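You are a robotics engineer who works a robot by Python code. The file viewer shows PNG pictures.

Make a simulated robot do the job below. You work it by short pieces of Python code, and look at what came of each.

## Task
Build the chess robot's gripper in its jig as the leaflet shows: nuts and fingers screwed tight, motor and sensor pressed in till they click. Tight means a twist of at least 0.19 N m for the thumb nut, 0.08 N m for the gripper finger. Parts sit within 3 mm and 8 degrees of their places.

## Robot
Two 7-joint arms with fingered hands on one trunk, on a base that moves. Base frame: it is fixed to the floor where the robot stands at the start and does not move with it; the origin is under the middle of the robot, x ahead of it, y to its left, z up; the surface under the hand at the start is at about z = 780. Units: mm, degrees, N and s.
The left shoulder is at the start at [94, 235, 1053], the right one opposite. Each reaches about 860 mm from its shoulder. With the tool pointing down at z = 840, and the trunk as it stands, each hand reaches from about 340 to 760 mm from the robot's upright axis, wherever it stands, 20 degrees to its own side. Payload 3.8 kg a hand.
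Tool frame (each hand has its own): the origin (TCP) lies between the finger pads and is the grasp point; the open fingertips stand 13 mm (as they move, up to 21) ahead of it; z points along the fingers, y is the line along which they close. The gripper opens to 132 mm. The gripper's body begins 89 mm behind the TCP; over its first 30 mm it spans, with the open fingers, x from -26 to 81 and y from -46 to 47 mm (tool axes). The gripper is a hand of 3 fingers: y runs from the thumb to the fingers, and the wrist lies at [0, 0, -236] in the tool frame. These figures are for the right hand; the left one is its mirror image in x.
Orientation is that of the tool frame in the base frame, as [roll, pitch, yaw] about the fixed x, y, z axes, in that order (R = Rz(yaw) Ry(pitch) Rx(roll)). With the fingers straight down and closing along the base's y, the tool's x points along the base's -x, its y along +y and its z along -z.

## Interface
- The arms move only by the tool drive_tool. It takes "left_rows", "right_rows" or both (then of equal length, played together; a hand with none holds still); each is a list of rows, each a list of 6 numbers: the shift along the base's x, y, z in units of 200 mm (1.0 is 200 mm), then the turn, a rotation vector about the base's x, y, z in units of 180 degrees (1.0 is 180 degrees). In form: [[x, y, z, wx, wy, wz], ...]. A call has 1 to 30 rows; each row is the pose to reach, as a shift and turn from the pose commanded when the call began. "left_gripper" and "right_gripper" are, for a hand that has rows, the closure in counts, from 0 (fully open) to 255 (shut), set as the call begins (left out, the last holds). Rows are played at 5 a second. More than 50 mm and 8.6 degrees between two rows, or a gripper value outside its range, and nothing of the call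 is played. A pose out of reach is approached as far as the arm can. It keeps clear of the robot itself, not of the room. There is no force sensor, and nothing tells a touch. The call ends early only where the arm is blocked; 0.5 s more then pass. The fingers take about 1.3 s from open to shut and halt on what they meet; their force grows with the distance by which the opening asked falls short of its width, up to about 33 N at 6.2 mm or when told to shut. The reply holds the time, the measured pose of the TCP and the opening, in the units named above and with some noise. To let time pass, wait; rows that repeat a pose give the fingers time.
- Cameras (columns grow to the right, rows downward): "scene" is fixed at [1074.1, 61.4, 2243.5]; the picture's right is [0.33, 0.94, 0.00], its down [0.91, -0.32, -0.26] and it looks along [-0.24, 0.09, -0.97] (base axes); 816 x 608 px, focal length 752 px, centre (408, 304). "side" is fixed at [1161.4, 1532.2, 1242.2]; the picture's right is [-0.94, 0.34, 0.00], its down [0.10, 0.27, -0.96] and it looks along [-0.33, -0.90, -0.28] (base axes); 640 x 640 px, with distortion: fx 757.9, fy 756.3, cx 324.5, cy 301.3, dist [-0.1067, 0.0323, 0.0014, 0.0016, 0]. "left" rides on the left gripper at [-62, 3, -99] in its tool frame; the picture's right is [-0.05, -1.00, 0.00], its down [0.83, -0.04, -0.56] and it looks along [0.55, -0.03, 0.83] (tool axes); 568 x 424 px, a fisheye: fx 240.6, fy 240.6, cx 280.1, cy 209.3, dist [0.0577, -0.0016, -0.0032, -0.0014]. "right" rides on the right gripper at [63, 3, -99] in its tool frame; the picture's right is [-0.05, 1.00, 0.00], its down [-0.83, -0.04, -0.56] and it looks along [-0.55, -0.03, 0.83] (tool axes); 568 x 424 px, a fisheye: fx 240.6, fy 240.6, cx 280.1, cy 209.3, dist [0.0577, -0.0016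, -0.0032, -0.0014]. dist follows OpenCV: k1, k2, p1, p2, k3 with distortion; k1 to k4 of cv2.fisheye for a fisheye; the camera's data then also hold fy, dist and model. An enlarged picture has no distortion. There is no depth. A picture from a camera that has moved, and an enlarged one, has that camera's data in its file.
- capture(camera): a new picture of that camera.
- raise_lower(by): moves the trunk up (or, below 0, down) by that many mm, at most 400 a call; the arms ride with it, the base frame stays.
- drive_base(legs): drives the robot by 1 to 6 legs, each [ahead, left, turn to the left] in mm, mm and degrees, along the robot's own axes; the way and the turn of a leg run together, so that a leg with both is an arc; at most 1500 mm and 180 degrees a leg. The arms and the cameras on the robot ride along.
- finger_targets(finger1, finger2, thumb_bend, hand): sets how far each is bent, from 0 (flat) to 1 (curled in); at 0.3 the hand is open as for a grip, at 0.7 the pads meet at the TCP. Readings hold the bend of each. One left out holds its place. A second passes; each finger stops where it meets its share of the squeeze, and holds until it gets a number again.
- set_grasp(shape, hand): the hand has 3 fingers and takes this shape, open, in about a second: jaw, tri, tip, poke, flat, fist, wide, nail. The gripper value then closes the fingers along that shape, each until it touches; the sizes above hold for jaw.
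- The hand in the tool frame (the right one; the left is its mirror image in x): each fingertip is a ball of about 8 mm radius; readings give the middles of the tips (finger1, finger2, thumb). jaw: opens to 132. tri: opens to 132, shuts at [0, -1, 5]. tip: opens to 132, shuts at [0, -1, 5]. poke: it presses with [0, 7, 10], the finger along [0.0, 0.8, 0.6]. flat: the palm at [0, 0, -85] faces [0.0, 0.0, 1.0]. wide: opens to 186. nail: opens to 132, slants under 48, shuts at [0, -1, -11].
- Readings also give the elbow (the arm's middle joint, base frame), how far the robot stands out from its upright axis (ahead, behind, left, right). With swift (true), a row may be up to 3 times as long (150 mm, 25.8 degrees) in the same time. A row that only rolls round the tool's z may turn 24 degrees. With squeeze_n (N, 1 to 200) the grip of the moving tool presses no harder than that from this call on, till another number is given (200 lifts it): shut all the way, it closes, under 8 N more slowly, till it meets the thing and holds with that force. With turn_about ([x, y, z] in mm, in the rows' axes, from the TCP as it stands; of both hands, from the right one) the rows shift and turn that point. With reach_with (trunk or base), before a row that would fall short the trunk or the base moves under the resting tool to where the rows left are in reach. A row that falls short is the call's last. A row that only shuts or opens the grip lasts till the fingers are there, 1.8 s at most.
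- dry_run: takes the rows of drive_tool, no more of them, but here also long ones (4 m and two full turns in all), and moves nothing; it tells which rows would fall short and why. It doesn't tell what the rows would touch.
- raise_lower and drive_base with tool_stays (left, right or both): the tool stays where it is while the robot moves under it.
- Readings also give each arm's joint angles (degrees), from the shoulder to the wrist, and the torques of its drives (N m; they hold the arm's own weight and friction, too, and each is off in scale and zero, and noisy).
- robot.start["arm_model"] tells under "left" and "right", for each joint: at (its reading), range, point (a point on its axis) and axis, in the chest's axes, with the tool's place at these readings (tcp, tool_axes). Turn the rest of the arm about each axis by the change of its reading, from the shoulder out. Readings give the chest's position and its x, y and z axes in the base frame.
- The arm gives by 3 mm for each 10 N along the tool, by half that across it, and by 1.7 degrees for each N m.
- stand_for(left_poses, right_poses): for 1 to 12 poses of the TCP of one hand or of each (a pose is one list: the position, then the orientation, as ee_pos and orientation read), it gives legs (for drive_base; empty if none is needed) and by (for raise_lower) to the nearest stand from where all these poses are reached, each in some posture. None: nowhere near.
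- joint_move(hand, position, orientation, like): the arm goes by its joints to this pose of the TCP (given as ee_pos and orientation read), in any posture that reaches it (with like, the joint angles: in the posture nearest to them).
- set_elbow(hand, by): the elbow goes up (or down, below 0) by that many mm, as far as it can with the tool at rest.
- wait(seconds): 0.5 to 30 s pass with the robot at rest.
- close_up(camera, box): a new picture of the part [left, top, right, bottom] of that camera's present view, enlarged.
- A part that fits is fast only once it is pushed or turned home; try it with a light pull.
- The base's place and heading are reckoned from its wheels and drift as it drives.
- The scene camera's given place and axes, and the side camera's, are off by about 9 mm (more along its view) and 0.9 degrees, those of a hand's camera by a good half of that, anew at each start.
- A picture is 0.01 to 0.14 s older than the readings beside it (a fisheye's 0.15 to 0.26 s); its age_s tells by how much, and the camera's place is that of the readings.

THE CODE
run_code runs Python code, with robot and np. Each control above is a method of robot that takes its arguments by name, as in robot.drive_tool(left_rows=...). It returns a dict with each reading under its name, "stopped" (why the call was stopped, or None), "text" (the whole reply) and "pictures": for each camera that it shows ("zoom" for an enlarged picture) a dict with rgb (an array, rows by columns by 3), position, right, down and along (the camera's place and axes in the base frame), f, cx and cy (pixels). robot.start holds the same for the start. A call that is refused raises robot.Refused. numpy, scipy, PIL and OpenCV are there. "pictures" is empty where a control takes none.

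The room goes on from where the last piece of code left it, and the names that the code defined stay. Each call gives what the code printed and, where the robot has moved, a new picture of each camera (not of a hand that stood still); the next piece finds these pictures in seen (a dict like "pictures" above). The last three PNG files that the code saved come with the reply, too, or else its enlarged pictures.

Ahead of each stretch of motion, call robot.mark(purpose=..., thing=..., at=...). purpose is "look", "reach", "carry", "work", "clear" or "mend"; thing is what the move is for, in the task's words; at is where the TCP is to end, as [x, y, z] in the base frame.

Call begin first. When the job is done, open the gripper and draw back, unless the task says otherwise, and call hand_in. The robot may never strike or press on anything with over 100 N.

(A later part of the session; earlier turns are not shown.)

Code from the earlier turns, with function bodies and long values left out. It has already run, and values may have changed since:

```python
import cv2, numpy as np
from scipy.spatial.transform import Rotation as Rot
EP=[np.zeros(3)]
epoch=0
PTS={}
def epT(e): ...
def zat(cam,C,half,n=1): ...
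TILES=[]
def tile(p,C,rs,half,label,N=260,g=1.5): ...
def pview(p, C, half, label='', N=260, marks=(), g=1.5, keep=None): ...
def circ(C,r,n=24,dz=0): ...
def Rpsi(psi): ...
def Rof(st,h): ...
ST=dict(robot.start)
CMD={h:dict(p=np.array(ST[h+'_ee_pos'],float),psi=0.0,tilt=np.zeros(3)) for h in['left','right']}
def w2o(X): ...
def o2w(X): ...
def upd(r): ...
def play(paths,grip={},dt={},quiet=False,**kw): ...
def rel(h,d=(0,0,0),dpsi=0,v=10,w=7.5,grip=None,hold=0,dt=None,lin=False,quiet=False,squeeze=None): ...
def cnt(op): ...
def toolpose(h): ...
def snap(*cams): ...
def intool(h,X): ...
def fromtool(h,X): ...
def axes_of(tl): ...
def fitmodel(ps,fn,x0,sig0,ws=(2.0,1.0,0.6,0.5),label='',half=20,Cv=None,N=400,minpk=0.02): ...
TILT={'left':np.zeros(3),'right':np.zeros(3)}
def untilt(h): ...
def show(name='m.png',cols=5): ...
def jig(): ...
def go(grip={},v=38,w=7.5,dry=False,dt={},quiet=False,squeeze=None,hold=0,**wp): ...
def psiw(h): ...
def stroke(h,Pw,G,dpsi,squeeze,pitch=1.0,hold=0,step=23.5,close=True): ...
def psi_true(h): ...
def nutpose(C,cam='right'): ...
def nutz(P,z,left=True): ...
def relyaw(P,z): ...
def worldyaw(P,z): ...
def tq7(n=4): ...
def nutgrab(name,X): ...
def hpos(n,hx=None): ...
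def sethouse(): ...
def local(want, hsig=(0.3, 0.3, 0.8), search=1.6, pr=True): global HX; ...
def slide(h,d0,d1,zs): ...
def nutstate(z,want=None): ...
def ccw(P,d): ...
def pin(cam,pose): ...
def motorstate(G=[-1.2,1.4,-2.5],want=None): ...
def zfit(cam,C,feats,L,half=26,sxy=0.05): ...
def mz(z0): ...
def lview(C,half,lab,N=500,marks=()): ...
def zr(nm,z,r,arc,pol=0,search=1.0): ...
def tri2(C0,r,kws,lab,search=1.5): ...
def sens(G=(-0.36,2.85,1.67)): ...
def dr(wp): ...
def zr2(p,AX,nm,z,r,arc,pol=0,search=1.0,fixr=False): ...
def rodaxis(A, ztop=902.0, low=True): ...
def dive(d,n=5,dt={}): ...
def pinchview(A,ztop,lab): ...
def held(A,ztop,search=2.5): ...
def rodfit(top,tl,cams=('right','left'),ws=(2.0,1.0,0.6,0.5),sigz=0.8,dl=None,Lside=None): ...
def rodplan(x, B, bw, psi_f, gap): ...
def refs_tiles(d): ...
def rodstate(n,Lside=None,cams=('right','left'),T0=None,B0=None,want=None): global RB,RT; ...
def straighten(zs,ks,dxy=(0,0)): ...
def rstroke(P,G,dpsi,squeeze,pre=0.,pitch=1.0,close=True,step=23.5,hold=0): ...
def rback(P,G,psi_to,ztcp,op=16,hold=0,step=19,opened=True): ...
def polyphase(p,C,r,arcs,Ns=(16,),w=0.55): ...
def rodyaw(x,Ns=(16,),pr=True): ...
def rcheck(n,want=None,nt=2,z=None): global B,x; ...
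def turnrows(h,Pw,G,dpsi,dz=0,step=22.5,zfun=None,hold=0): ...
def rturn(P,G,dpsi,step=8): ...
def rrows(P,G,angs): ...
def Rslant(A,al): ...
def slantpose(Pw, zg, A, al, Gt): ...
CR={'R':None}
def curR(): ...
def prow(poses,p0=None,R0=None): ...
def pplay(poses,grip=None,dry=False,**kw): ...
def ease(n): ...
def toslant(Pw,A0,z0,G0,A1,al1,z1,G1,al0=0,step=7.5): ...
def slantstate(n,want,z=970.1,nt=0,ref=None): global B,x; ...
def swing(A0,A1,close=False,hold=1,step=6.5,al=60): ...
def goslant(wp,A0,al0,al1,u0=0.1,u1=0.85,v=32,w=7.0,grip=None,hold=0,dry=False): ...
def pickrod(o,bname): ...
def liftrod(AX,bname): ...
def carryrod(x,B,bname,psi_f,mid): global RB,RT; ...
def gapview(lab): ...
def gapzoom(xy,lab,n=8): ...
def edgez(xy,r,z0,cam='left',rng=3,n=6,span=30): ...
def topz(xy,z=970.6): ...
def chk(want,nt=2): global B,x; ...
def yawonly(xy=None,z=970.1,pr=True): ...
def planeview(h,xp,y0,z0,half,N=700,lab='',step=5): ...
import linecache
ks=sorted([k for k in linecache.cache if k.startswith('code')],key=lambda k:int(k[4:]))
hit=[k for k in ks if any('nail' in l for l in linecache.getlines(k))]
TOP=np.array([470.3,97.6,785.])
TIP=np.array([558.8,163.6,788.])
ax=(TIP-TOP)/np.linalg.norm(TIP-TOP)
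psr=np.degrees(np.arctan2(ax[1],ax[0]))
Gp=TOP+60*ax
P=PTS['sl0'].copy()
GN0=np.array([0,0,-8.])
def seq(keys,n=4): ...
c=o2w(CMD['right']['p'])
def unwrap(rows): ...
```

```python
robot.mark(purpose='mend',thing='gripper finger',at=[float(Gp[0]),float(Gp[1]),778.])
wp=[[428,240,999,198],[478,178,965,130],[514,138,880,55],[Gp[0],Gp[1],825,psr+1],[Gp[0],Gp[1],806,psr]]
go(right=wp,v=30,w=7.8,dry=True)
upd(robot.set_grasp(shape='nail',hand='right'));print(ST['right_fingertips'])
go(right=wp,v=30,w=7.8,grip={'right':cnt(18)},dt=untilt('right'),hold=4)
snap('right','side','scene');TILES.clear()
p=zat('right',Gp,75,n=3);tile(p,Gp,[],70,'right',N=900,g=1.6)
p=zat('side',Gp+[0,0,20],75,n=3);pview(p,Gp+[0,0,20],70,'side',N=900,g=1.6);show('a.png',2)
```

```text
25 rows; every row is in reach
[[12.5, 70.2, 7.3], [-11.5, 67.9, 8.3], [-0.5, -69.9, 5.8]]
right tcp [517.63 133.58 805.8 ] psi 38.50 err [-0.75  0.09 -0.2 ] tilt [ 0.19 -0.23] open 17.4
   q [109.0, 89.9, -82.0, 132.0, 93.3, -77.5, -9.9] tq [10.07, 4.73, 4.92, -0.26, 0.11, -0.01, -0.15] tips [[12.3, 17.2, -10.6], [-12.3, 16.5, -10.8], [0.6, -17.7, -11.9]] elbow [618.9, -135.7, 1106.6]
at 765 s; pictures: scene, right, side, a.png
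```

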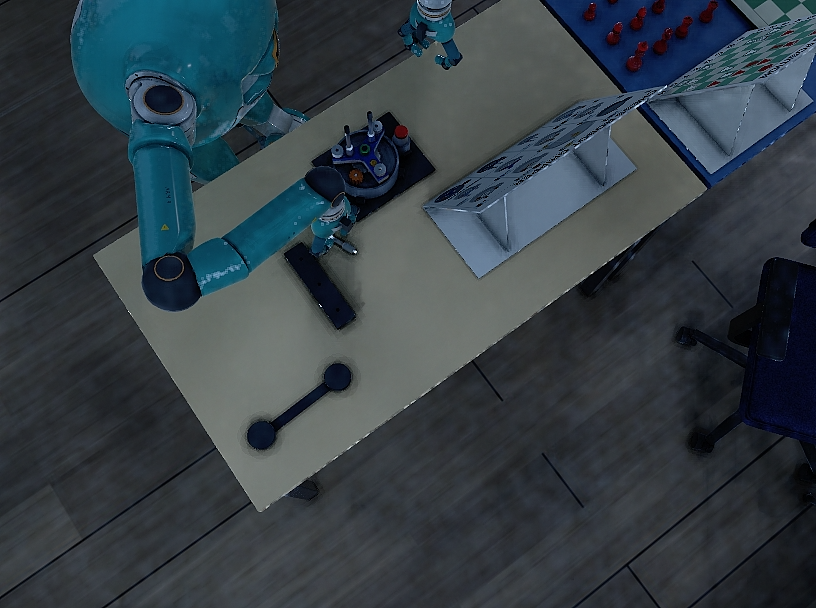

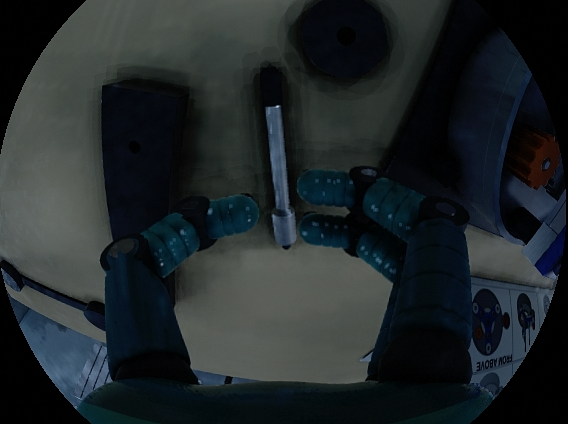

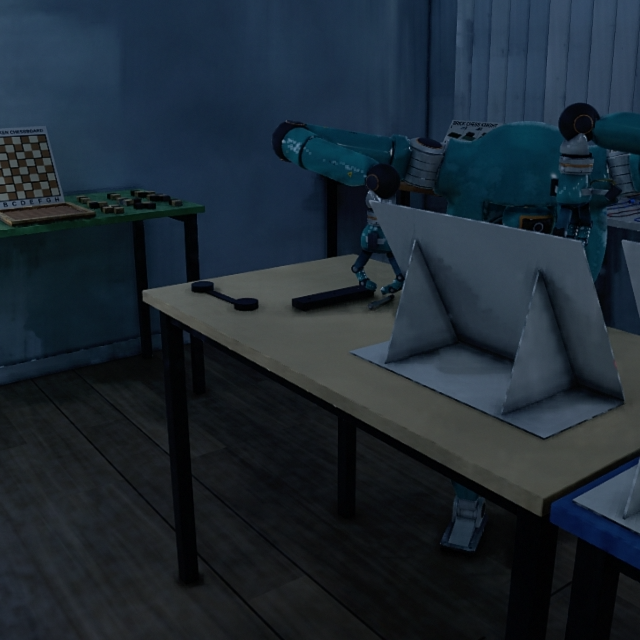

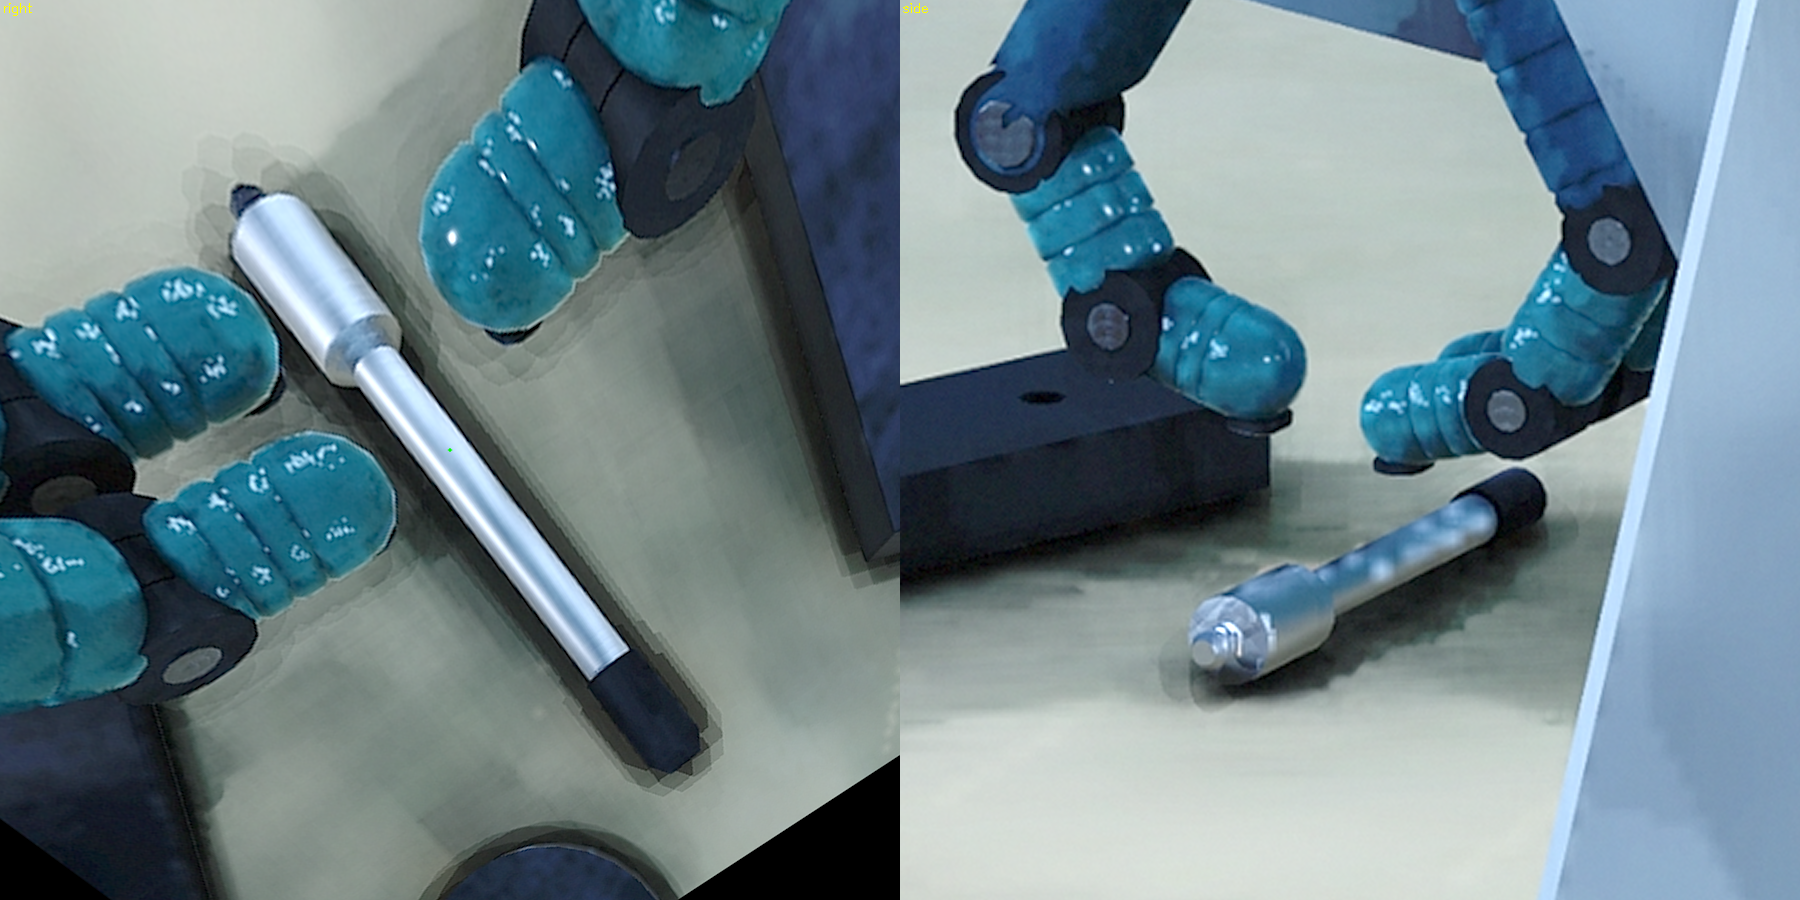

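```python
def basis(a):
    a=np.array(a,float)/np.linalg.norm(a);k=np.array([0,0,1.]) if abs(a[2])<0.7 else np.array([1.,0,0]);u=k-a*(a@k);u/=np.linalg.norm(u);return np.stack([u,np.cross(a,u),a],1)
def genmodel(feats,Rb,dm):
    # x: the point of the axis at depth dm, and two tilts in the frame Rb
    def fn(x,p):
        u,v,a=[Rb@q for q in axes_of(x[3:5])];C=x[:3]+dm*a;Xs=[];Ns=[];Ps=[]
        w=p['position']-C;wu,wv=w@u,w@v;a0=np.arctan2(wv,wu);D=np.hypot(wu,wv)
        for f in feats:
            if f[0]=='ring':
                th=a0+np.radians(np.linspace(f[3]-f[4],f[3]+f[4],max(8,int(f[4]/5))));U=np.cos(th)[:,None]*u+np.sin(th)[:,None]*v;X=C-f[2]*a+f[1]*U
                T=-np.sin(th)[:,None]*u+np.cos(th)[:,None]*v;r=X-p['position'];N=np.cross(T,r);N/=np.linalg.norm(N,axis=1)[:,None]
                Xs.append(X);Ns.append(N);Ps+=[0]*len(th)
            else:
                for s in(1,-1):
                    th=a0+s*np.arccos(min(f[1]/D,0.99));U=np.cos(th)*u+np.sin(th)*v;ds=np.linspace(f[2],f[3],int(np.clip(f[3]-f[2],8,24)))
                    Xs.append(C-ds[:,None]*a+f[1]*U);Ns.append(np.tile(U,(len(ds),1)));Ps+=[0]*len(ds)
        return np.vstack(Xs),np.vstack(Ns),np.array(Ps)
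    return fn
FU=[('side',4,23,42),('ring',4.95,20.1,0,60),('side',4.95,6,18)]
FL=[('side',6.96,85,101),('ring',6.96,82.5,0,70),('ring',6.96,104,0,50)]
def rodgen(T,a,views,sig=(1.5,1.5,1.5,0.04,0.04),ws=(2.0,1.0,0.6,0.5),dm=60,N=450):
    # T: top, a: towards the top; views: (camera, depth looked at, half, features)
    a=np.array(a,float)/np.linalg.norm(a);Rb=basis(a);ps=[zat(c,T-d*a,hf,n=3) for c,d,hf,f in views];fm={id(p):genmodel(v[3],Rb,dm) for p,v in zip(ps,views)}
    x,sd=fitmodel(ps,lambda x,p:fm[id(p)](x,p),[*(T-dm*a),0,0],np.array(sig),half=24,ws=ws,N=N)
    a=Rb@axes_of(x[3:5])[2];T=x[:3]+dm*a;B=T-112.3*a
    print('top',T,'tip',B,'axis',a,'sd',sd,'\n  in tool: top',intool('right',T),'mid',intool('right',x[:3]),'tip',intool('right',B));return T,a,B
TILES.clear()
T0=np.array([518.38-(760-450)/6.43,133.46-(685-450)/6.43,784.8]);B0=np.array([518.38+(450-190)/6.43-1.5,133.46+(450-245)/6.43-1,787.6]);print(T0,B0,np.linalg.norm(T0-B0))
T,a,B=rodgen(T0,T0-B0,[('right',24,30,FU),('right',88,30,FL+[('side',4,60,74)])],sig=(1.5,1.5,0.3,0.005,0.04));show('a.png',2)
```

```text
[470.17  96.91 784.8 ] [557.32 164.34 787.6 ] 110.22311938423695
top [469.15  96.05 783.11] tip [557.38 165.36 787.9 ] axis [-0.79 -0.62 -0.04] sd [0.06 0.04 0.2  0.   0.  ] 
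  in tool: top [61.63 -0.9  22.91] mid [ 1.71  0.74 20.34] tip [-50.53   2.17  18.11]
at 765 s; pictures: a.png
```

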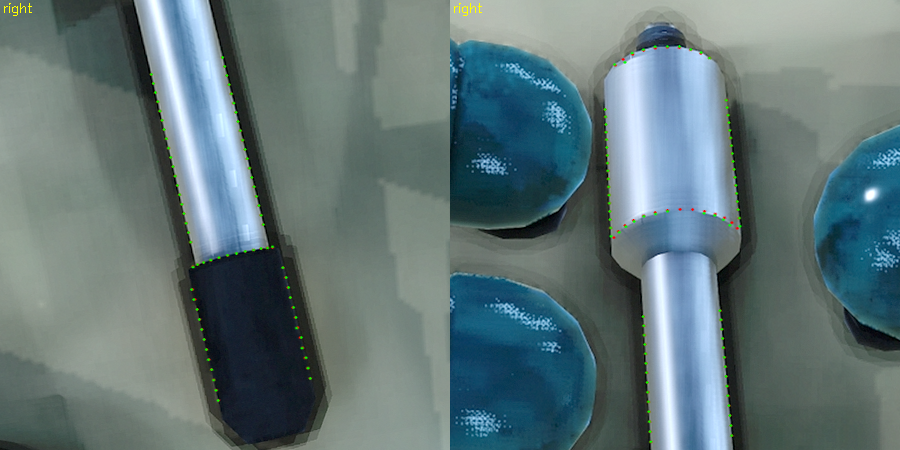

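```python
psr=np.degrees(np.arctan2(-a[1],-a[0]));Gp=T-56*a;t,R=toolpose('right');e=t-o2w(CMD['right']['p']);print(psr,Gp,e)
tg=Gp-Rpsi(psr).apply([0,0.4,0])-0.5*e;tg[2]=778.2;c=o2w(CMD['right']['p']);ps=psiw('right');dps=psr-psi_true('right')
rows=[]
for u,uz in zip([.45,.9,1,1,1,1],[.1,.35,.65,.88,.98,1]):
    q=c+(tg-c)*[u,u,uz];rows.append([*w2o(q),CMD['right']['psi']+dps*u])
play({'right':np.array(rows)},quiet=True)
rel('right',[0,0,0],grip=255,squeeze=7,hold=2)
snap('right','side');TILES.clear()
T,a,B=rodgen(T+[0,0,1.5],a,[('right',24,30,FU),('right',92,24,FL)],sig=(1.5,1.5,1.0,0.03,0.04))
p=zat('side',Gp+[0,0,10],45,n=4);pview(p,Gp+[0,0,10],40,'side',N=450,g=1.8)
p=zat('right',Gp,45,n=3);pview(p,Gp,40,'right',N=450,g=1.8);show('a.png',4)
```

```text
38.15005209081112 [513.15 130.62 785.5 ] [-0.34  0.13  0.02]
right tcp [511.5  129.89 776.7 ] psi 40.10 err [-2.05 -0.42 -1.5 ] tilt [ 0.05 -0.22] open 3.8
   q [106.8, 88.6, -85.6, 132.9, 88.4, -73.9, -9.2] tq [9.77, 4.75, 4.61, 0.53, 0.15, -0.11, -0.14] tips [[11.9, 9.3, -11.6], [-11.5, 9.0, -11.2], [0.4, -10.4, -11.6]] elbow [619.9, -131.0, 1097.1]
top [471.36  94.32 783.81] tip [557.75 165.96 787.76] axis [-0.77 -0.64 -0.04] sd [0.09 0.05 0.17 0.   0.  ] 
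  in tool: top [54.68 -2.59 -6.01] mid [-5.26 -0.97 -8.15] tip [-57.51   0.44 -10.01]
at 768 s; pictures: scene, right, side, a.png
```

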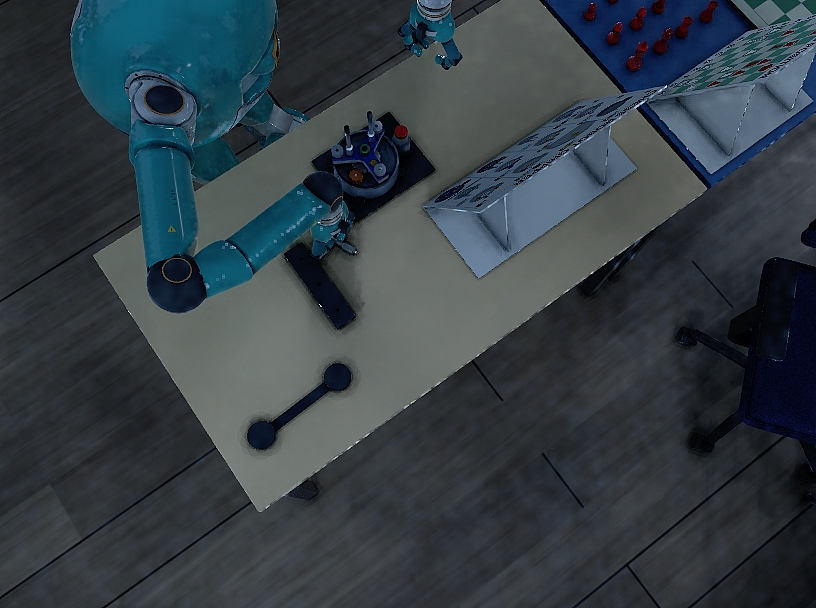

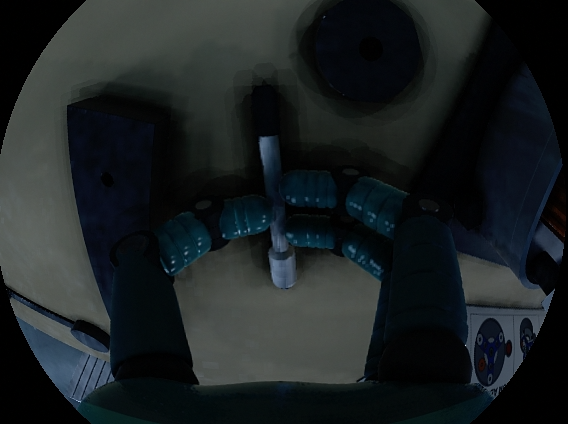

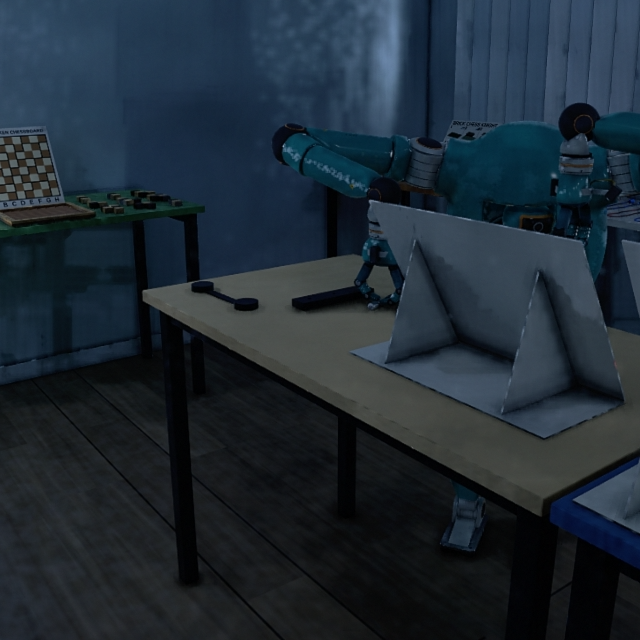

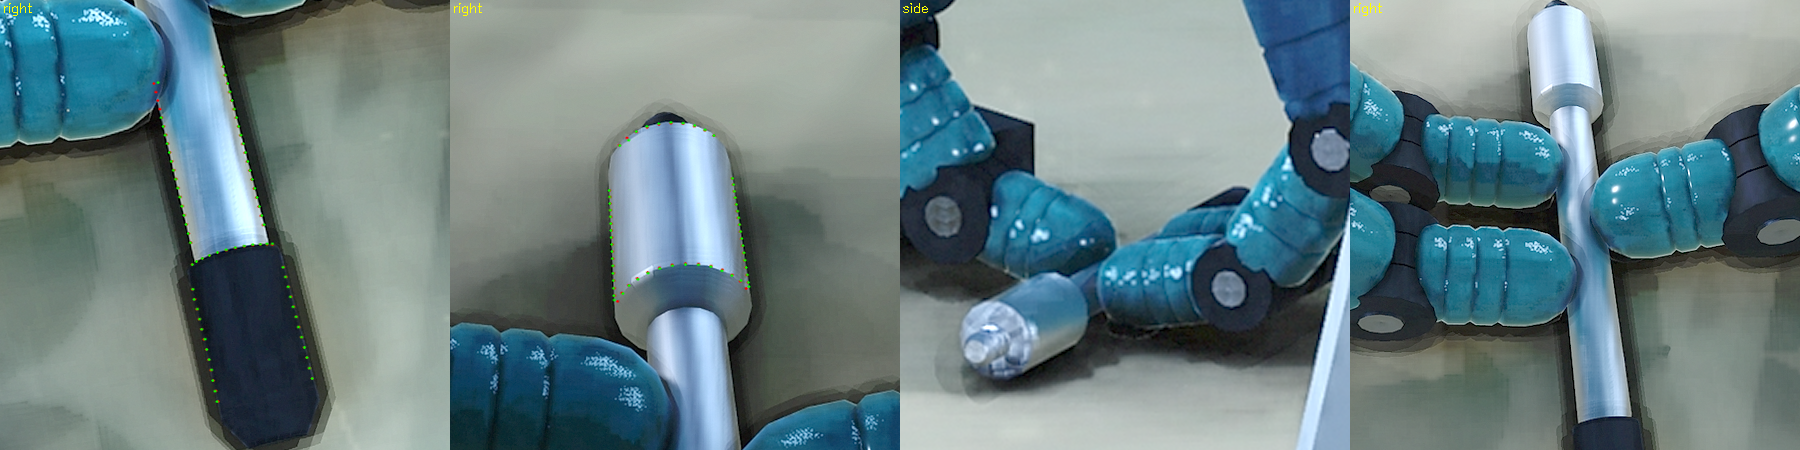

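```python
robot.mark(purpose='carry',thing='gripper finger',at=[float(P[0]),float(P[1]),930.])
RT=intool('right',T);RB=intool('right',B)
c=CMD['right']['p'].copy();ps=CMD['right']['psi']
play({'right':np.array([[*(c+[0,0,z]),ps] for z in [2,8,16,24,30,32,32,32]])})
def heldrod(views=None,**kw):
    global RT,RB
    T=fromtool('right',RT);B=fromtool('right',RB)
    T,a,B=rodgen(T,T-B,views or [('right',24,30,FU),('right',92,24,FL)],**kw);RT=intool('right',T);RB=intool('right',B);return T,a,B
snap('right','side');TILES.clear()
T,a,B=heldrod(sig=(1.5,1.5,1.5,0.04,0.04));C=T-56*a
p=zat('side',C+[0,0,5],45,n=4);pview(p,C+[0,0,5],40,'side',N=450,g=1.8)
p=zat('right',C,45,n=3);pview(p,C,40,'right',N=450,g=1.8);show('a.png',4)
```

```text
right tcp [514.  129.9 810.5] psi 40.10 err [ 0.45 -0.32  0.3 ] tilt [ 0.05 -0.22] open 3.3
   q [109.9, 90.4, -82.6, 133.4, 93.5, -77.4, -10.4] tq [9.47, 4.42, 4.87, 0.0, 0.08, 0.01, -0.08] tips [[11.9, 9.3, -11.6], [-11.5, 9.0, -11.2], [0.4, -10.4, -11.6]] elbow [616.3, -137.0, 1108.4]
top [470.93  94.86 817.08] tip [558.89 164.64 819.27] axis [-0.78 -0.62 -0.02] sd [0.09 0.06 0.18 0.   0.  ] 
  in tool: top [55.08 -1.66 -7.05] mid [-4.91 -1.39 -8.23] tip [-57.2   -1.15  -9.25]
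at 770 s; pictures: scene, right, side, a.png
```

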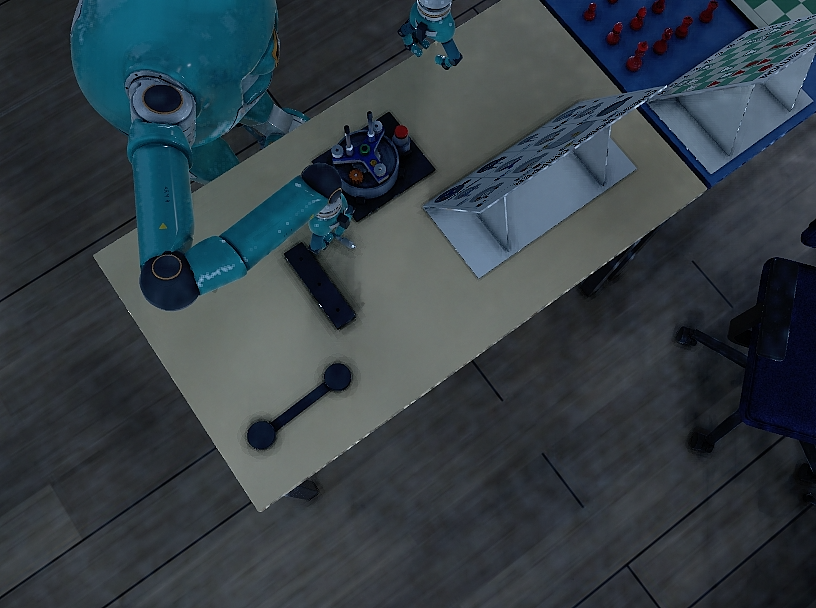

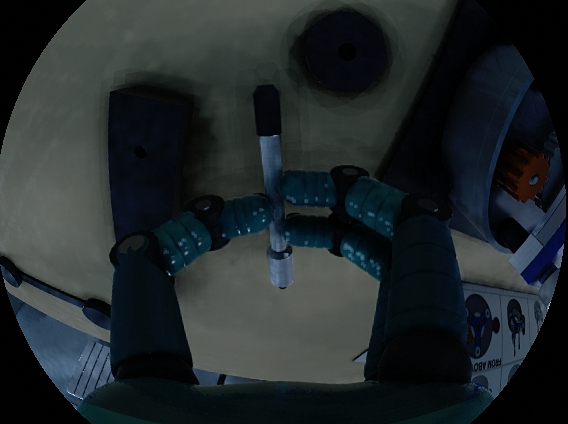

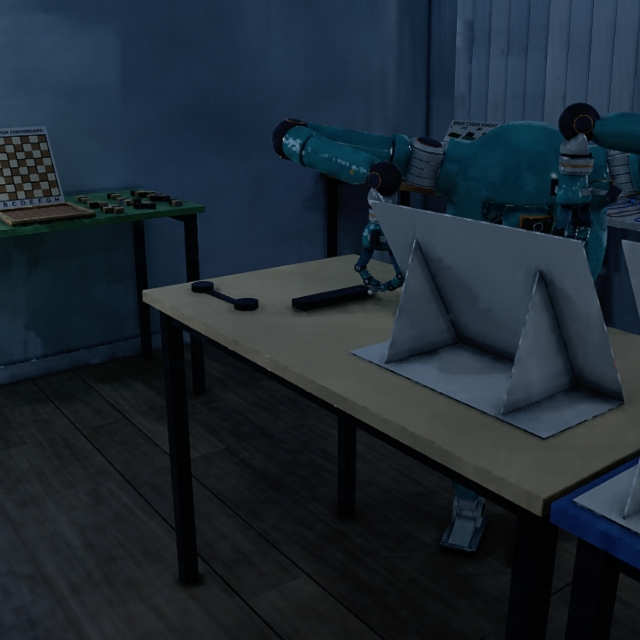

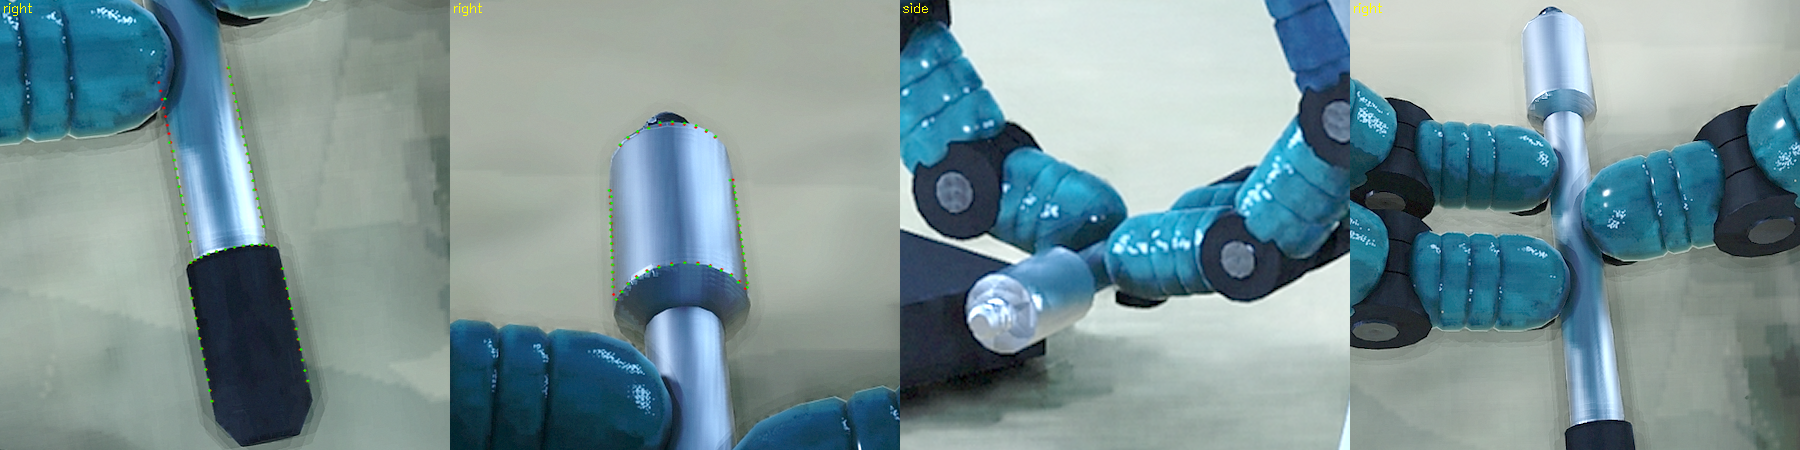

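```python
from scipy.interpolate import PchipInterpolator
def keypath(keys,Gt,v=24,w=7.0):
    # keys: (x,y,z,A,al) of the tool point Gt; eased, smooth
    K=np.array(keys,float);ds=[max(np.linalg.norm(b[:3]-a_[:3])/v,np.degrees((Rslant(*b[3:])*Rslant(*a_[3:]).inv()).magnitude())/w,abs(b[3]-a_[3])/w) for a_,b in zip(K,K[1:])]
    s=np.concatenate([[0],np.cumsum(ds)]);f=PchipInterpolator(s,K)
    n=int(np.ceil(s[-1]))+2
    while True:
        u=(np.arange(n+1))/n;r=min(0.3,2.5/n);vel=np.minimum(1,np.minimum((u[1:]-.5/n)/r,(1-u[1:]+.5/n)/r));q=f(np.cumsum(vel)/vel.sum()*s[-1])
        po=[(k[:3]-Rslant(*k[3:]).apply(Gt),Rslant(*k[3:])) for k in np.vstack([K[:1],q])]
        if max(np.degrees((b[1]*a_[1].inv()).magnitude()) for a_,b in zip(po,po[1:]))<8.0: return po[1:]
        n+=1
P=PTS['sl0'].copy();GN=np.array([0,-1.4,-8.3]);A=3.
c=o2w(CMD['right']['p']);ps=psiw('right');g0=c+Rpsi(ps).apply(GN);zg=P[2]+10+57.2
keys=[[*g0,ps,0],[515,136,865,30,13],[505,172,925,10,55],[466,226,954,A,87],[P[0]+3,P[1]-1,950,A,90],[P[0],P[1],zg,A,90]]
po=keypath(keys,GN);print(len(po),pplay(po,dry=True)[:200])
for q,R in po[::2]: print(np.round(q),'wrist',np.round(R.apply([0,0,-236])+q),'tip',np.round(R.apply(RB)+q))
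```

```text
20 every row is in reach
right fingertips at the last pose, as now bent (base frame): [[402.0, 257.0, 945.0], [402.0, 257.0, 921.0], [404.0, 238.0, 933.0]]
[514. 131. 815.] wrist [ 517.  133. 1051.] tip [560. 165. 823.]
[513. 135. 848.] wrist [ 547.  156. 1081.] tip [563. 164. 848.]
[511. 141. 874.] wrist [ 588.  178. 1094.] tip [563. 165. 862.]
[508. 150. 892.] wrist [ 628.  192. 1091.] tip [558. 166. 869.]
[503. 161. 908.] wrist [ 664.  200. 1075.] tip [549. 171. 874.]
[497. 175. 923.] wrist [ 692.  207. 1051.] tip [536. 180. 880.]
[485. 195. 940.] wrist [ 708.  217. 1012.] tip [511. 196. 888.]
[466. 219. 952.] wrist [700. 232. 974.] tip [480. 219. 896.]
[430. 243. 953.] wrist [666. 256. 956.] tip [440. 243. 896.]
[410. 253. 939.] wrist [645. 265. 939.] tip [419. 252. 882.]
at 770 s; pictures: scene, side
```

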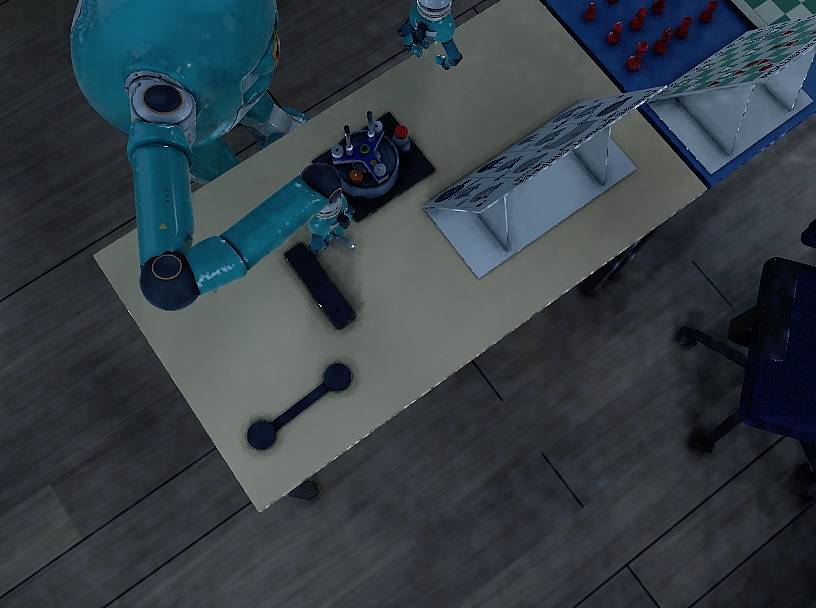

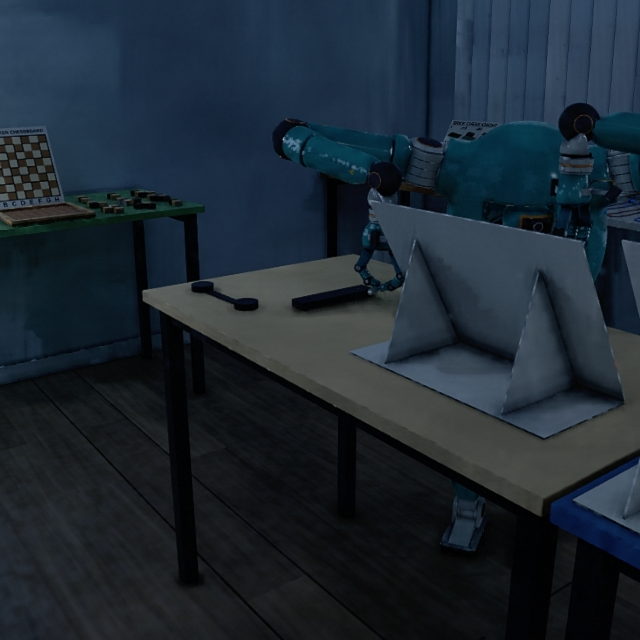

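```python
pplay(po+po[-1:]*4);CMD['right']['psi']=A-EP[epoch][2]
snap('right','left');TILES.clear()
refs_tiles({'right':['nA','nB','nC','sl0','sensor'],'left':['nA','nB','nC','sl0','sensor']});show('a.png',5)
Bw=fromtool('right',RB);print(Bw)
p=zat('left',Bw+[0,0,30],55,n=3);pview(p,Bw+[0,0,30],55,'left',N=700,g=2,marks=[circ(Bw,2,8),circ(PTS['sl0'],3.2,12)])
p=zat('right',Bw+[0,0,10],30,n=3);pview(p,Bw+[0,0,10],28,'right',N=700,g=2,marks=[circ(Bw,2,8),circ(PTS['sl0'],3.2,12)])
show('b.png',2)
```

```text
q [75.2, 53.1, -38.5, 81.9, 155.8, -97.0, 5.7] tq [14.71, 8.1, 5.58, 2.38, 1.03, 0.07, -0.19] tips [[11.7, 8.0, -11.8], [-11.9, 8.3, -12.5], [0.4, -10.4, -11.6]] elbow [594.3  -31.21 916.  ] err [ 1.44 -0.46 -1.38]
[418.87 252.08 875.49]
at 774 s; pictures: scene, right, side, a.png, b.png
```

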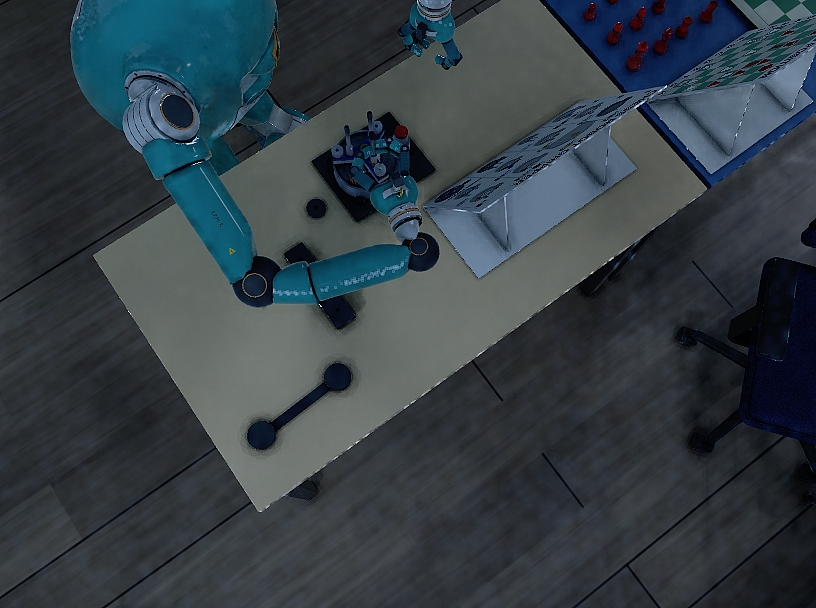

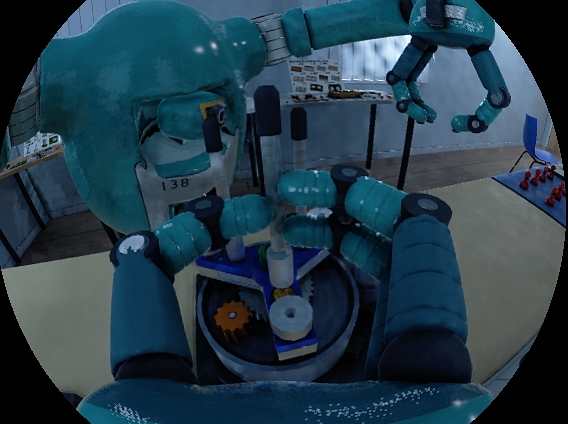

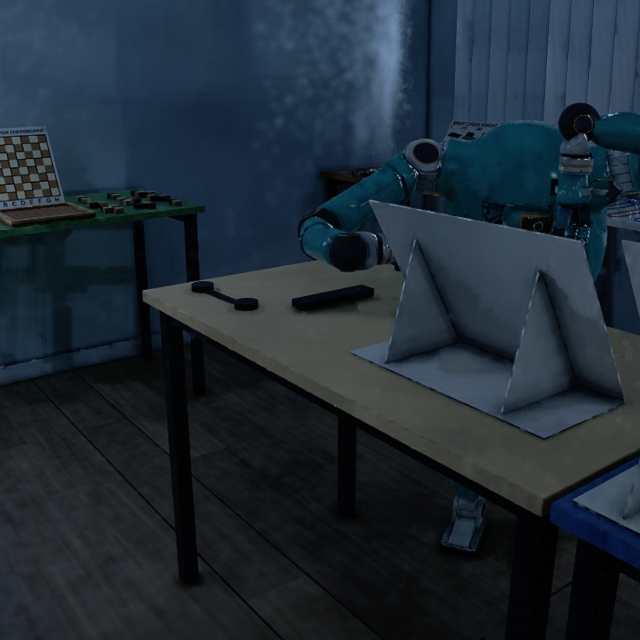

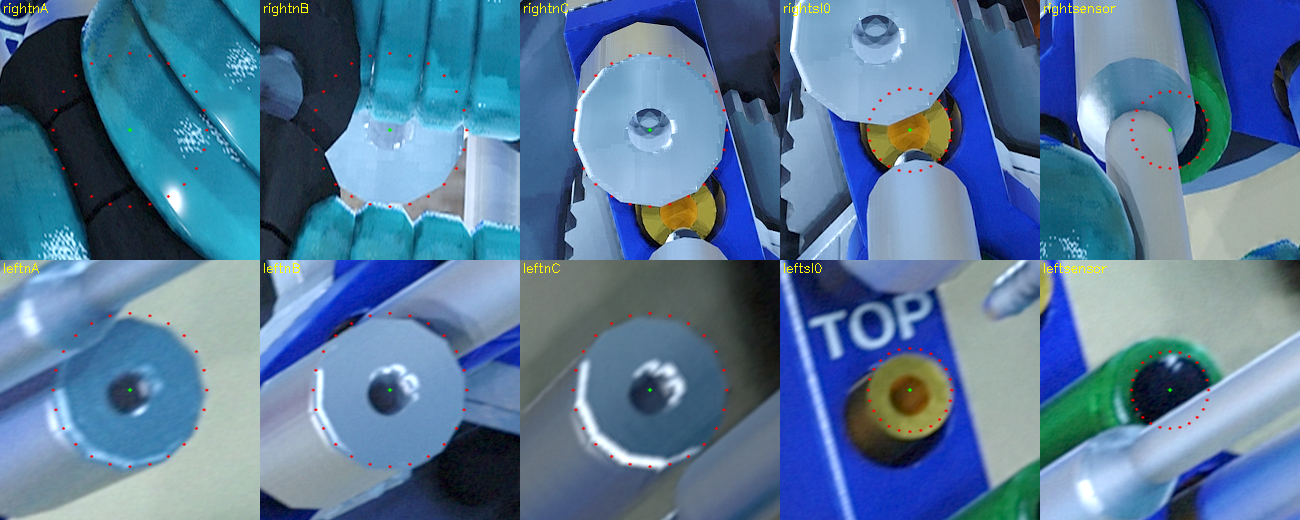

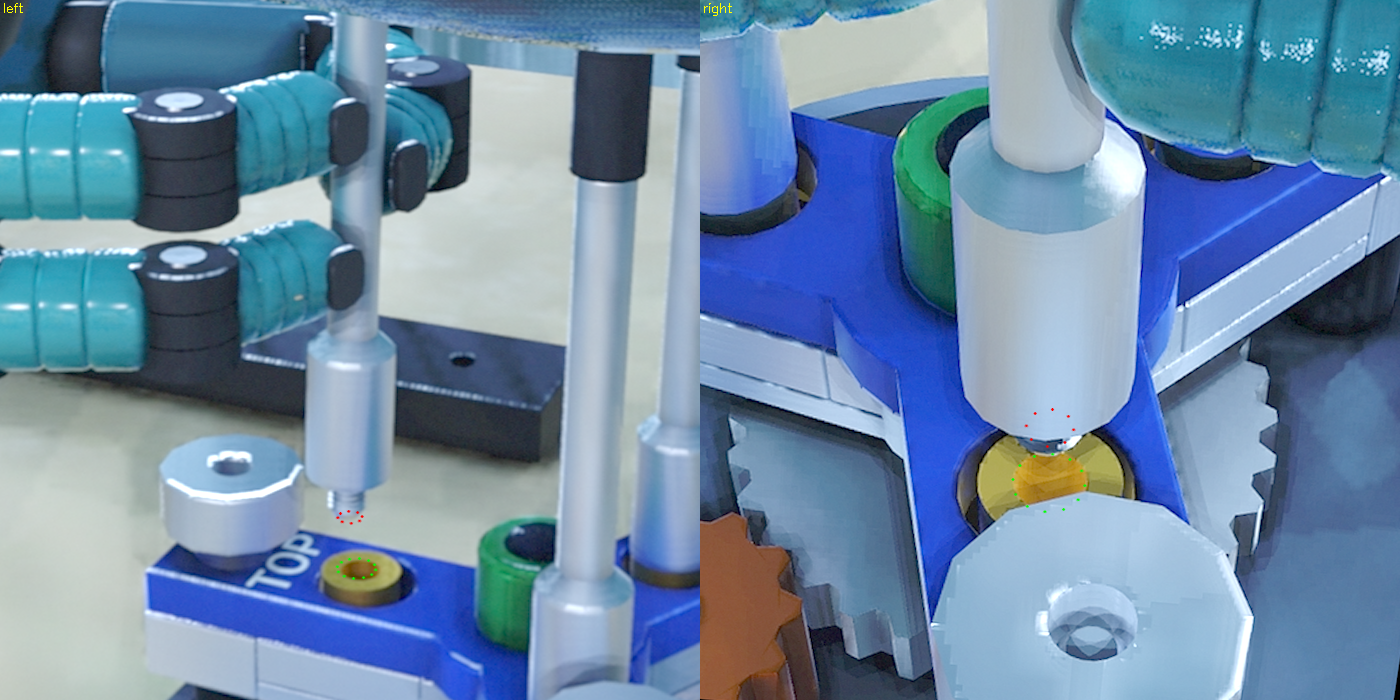

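```python
W8={'right':['nC'],'left':['nA','nB','nC','sl0']}
VW=[('right',24,30,[('side',4,23,34),('ring',4.95,20.1,0,60),('side',4.95,6,18)]),('right',92,24,FL),('left',90,24,[('side',6.96,85,101),('ring',6.96,82.5,0,70),('ring',6.96,104,0,60),('side',4,74,78)])]
def levelstate(want=W8,views=VW):
    snap('right','left');TILES.clear();local(want,search=1.6,hsig=(0.15,0.15,0.3));TILES.clear()
    T,a,B=heldrod(views,sig=(1.5,1.5,1.5,0.03,0.03));P_=PTS['sl0']
    print('tip-boss',B-P_,'top-boss',T-P_,'gap %.2f'%(T[2]-104-P_[2]),'arm err',toolpose('right')[0]-o2w(CMD['right']['p']))
    p=zat('left',P_+[0,0,8],20,n=3);pview(p,P_+[0,0,8],16,'left',N=450,g=2,marks=[circ(B,2,8),circ(P_,3.2,12)]);return T,a,B
T,a,B=levelstate();T,a,B=levelstate();show('a.png',4)
```

```text
housing [-0.01 -0.64 -1.04] off: [] median 0.16
top [416.88 251.68 987.87] tip [420.07 251.99 875.61] axis [-0.03 -0.    1.  ] sd [0.06 0.01 0.03 0.   0.  ] 
  in tool: top [55.17 -1.53 -7.05] mid [-4.81 -1.38 -8.87] tip [-57.08  -1.25 -10.46]
tip-boss [2.41 0.16 9.44] top-boss [ -0.78  -0.15 121.69] gap 17.69 arm err [ 0.35 -0.04 -0.66]
housing [-0.03 -0.64 -1.06] off: [] median 0.18
top [417.08 251.67 987.97] tip [420.14 252.01 875.71] axis [-0.03 -0.    1.  ] sd [0.05 0.01 0.03 0.   0.  ] 
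  in tool: top [55.25 -1.55 -7.28] mid [-4.73 -1.38 -9.03] tip [-57.    -1.23 -10.55]
tip-boss [2.5  0.19 9.53] top-boss [ -0.56  -0.15 121.79] gap 17.79 arm err [ 0.33 -0.04 -0.64]
at 774 s; pictures: a.png
```

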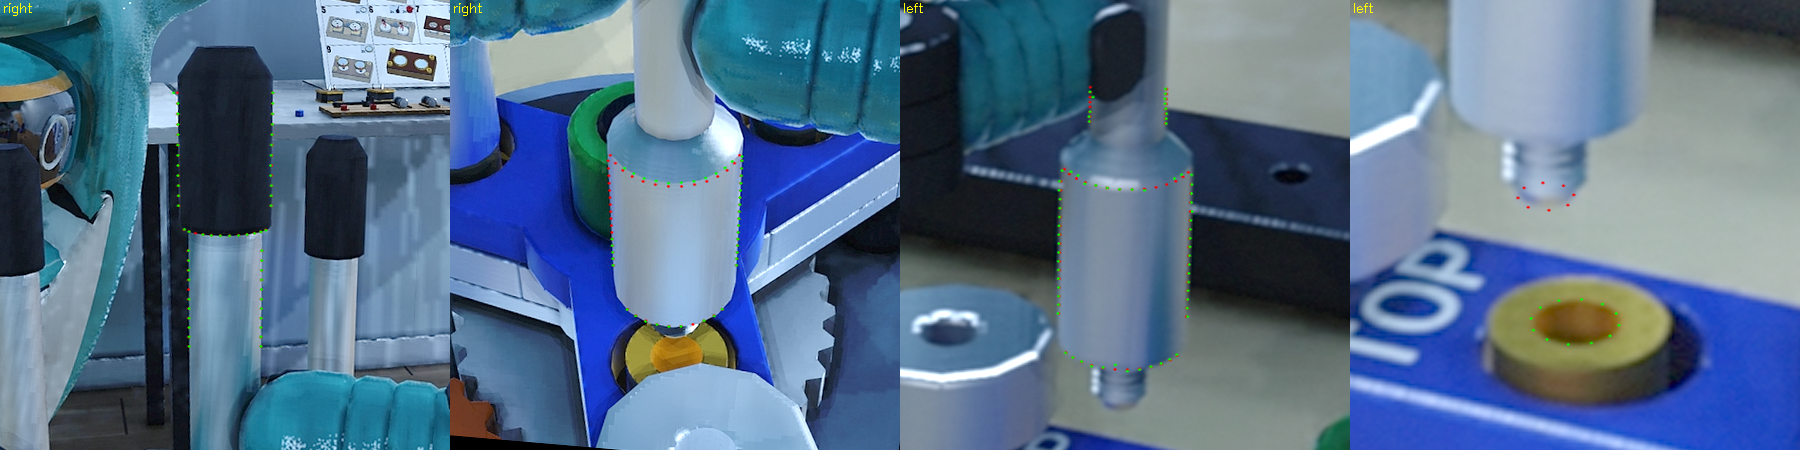

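```python
def rodpose(Bw,A_):
    d=(RT-RB)/np.linalg.norm(RT-RB);w=np.cross(d,[1,0,0.]);R=Rslant(A_,90)*Rot.from_rotvec(w);return np.array(Bw)-R.apply(RB),R
def herepose():
    Re=Rot.from_matrix(epT(EP[epoch])[0]);return (o2w(CMD['right']['p']),Re*curR())
def lower(Bw,A_,us,uzs,k=0.6):
    # takes the held rod's tip to Bw; k of the arm's present error is allowed for
    p0,R0=herepose();t,Rt=toolpose('right');eB=(t+Rt@RB)-(p0+R0.apply(RB));p1,R1=rodpose(np.array(Bw)-k*eB*[1,1,0.5],A_);dR=(R1*R0.inv()).as_rotvec();B0=p0+R0.apply(RB);B1=p1+R1.apply(RB);po=[]
    for u,uz in zip(us,uzs):
        R=Rot.from_rotvec(dR*u)*R0;po.append((B0+(B1-B0)*[u,u,uz]-R.apply(RB),R))
    print('tip err',eB);pplay(po)
P=PTS['sl0'].copy()
lower(P+[0,0,1.9],3,[.35,.75,1,1,1,1,1,1],[.1,.35,.7,.95,1,1,1,1])
T,a,B=levelstate();show('a.png',4)
```

```text
tip err [ 0.23 -0.13 -0.66]
q [72.5, 50.3, -34.9, 81.1, 153.9, -98.4, 7.2] tq [14.78, 7.63, 5.05, 2.99, 1.06, 0.08, -0.15] tips [[11.9, 7.8, -12.3], [-12.4, 9.0, -10.5], [-0.1, -10.9, -11.1]] elbow [586.24 -24.03 898.3 ] err [-1.01  0.15 -0.36]
housing [-0.04 -0.63 -1.06] off: [] median 0.14
top [418.71 250.96 980.73] tip [413.93 252.44 868.54] axis [ 0.04 -0.01  1.  ] sd [0.07 0.02 0.03 0.   0.  ] 
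  in tool: top [55.4  -2.53 -8.68] mid [-4.59 -1.16 -8.14] tip [-56.87   0.04  -7.67]
tip-boss [-3.7   0.61  2.36] top-boss [  1.08  -0.87 114.55] gap 10.55 arm err [-0.44 -0.3   0.07]
at 776 s; pictures: scene, right, side, a.png
```

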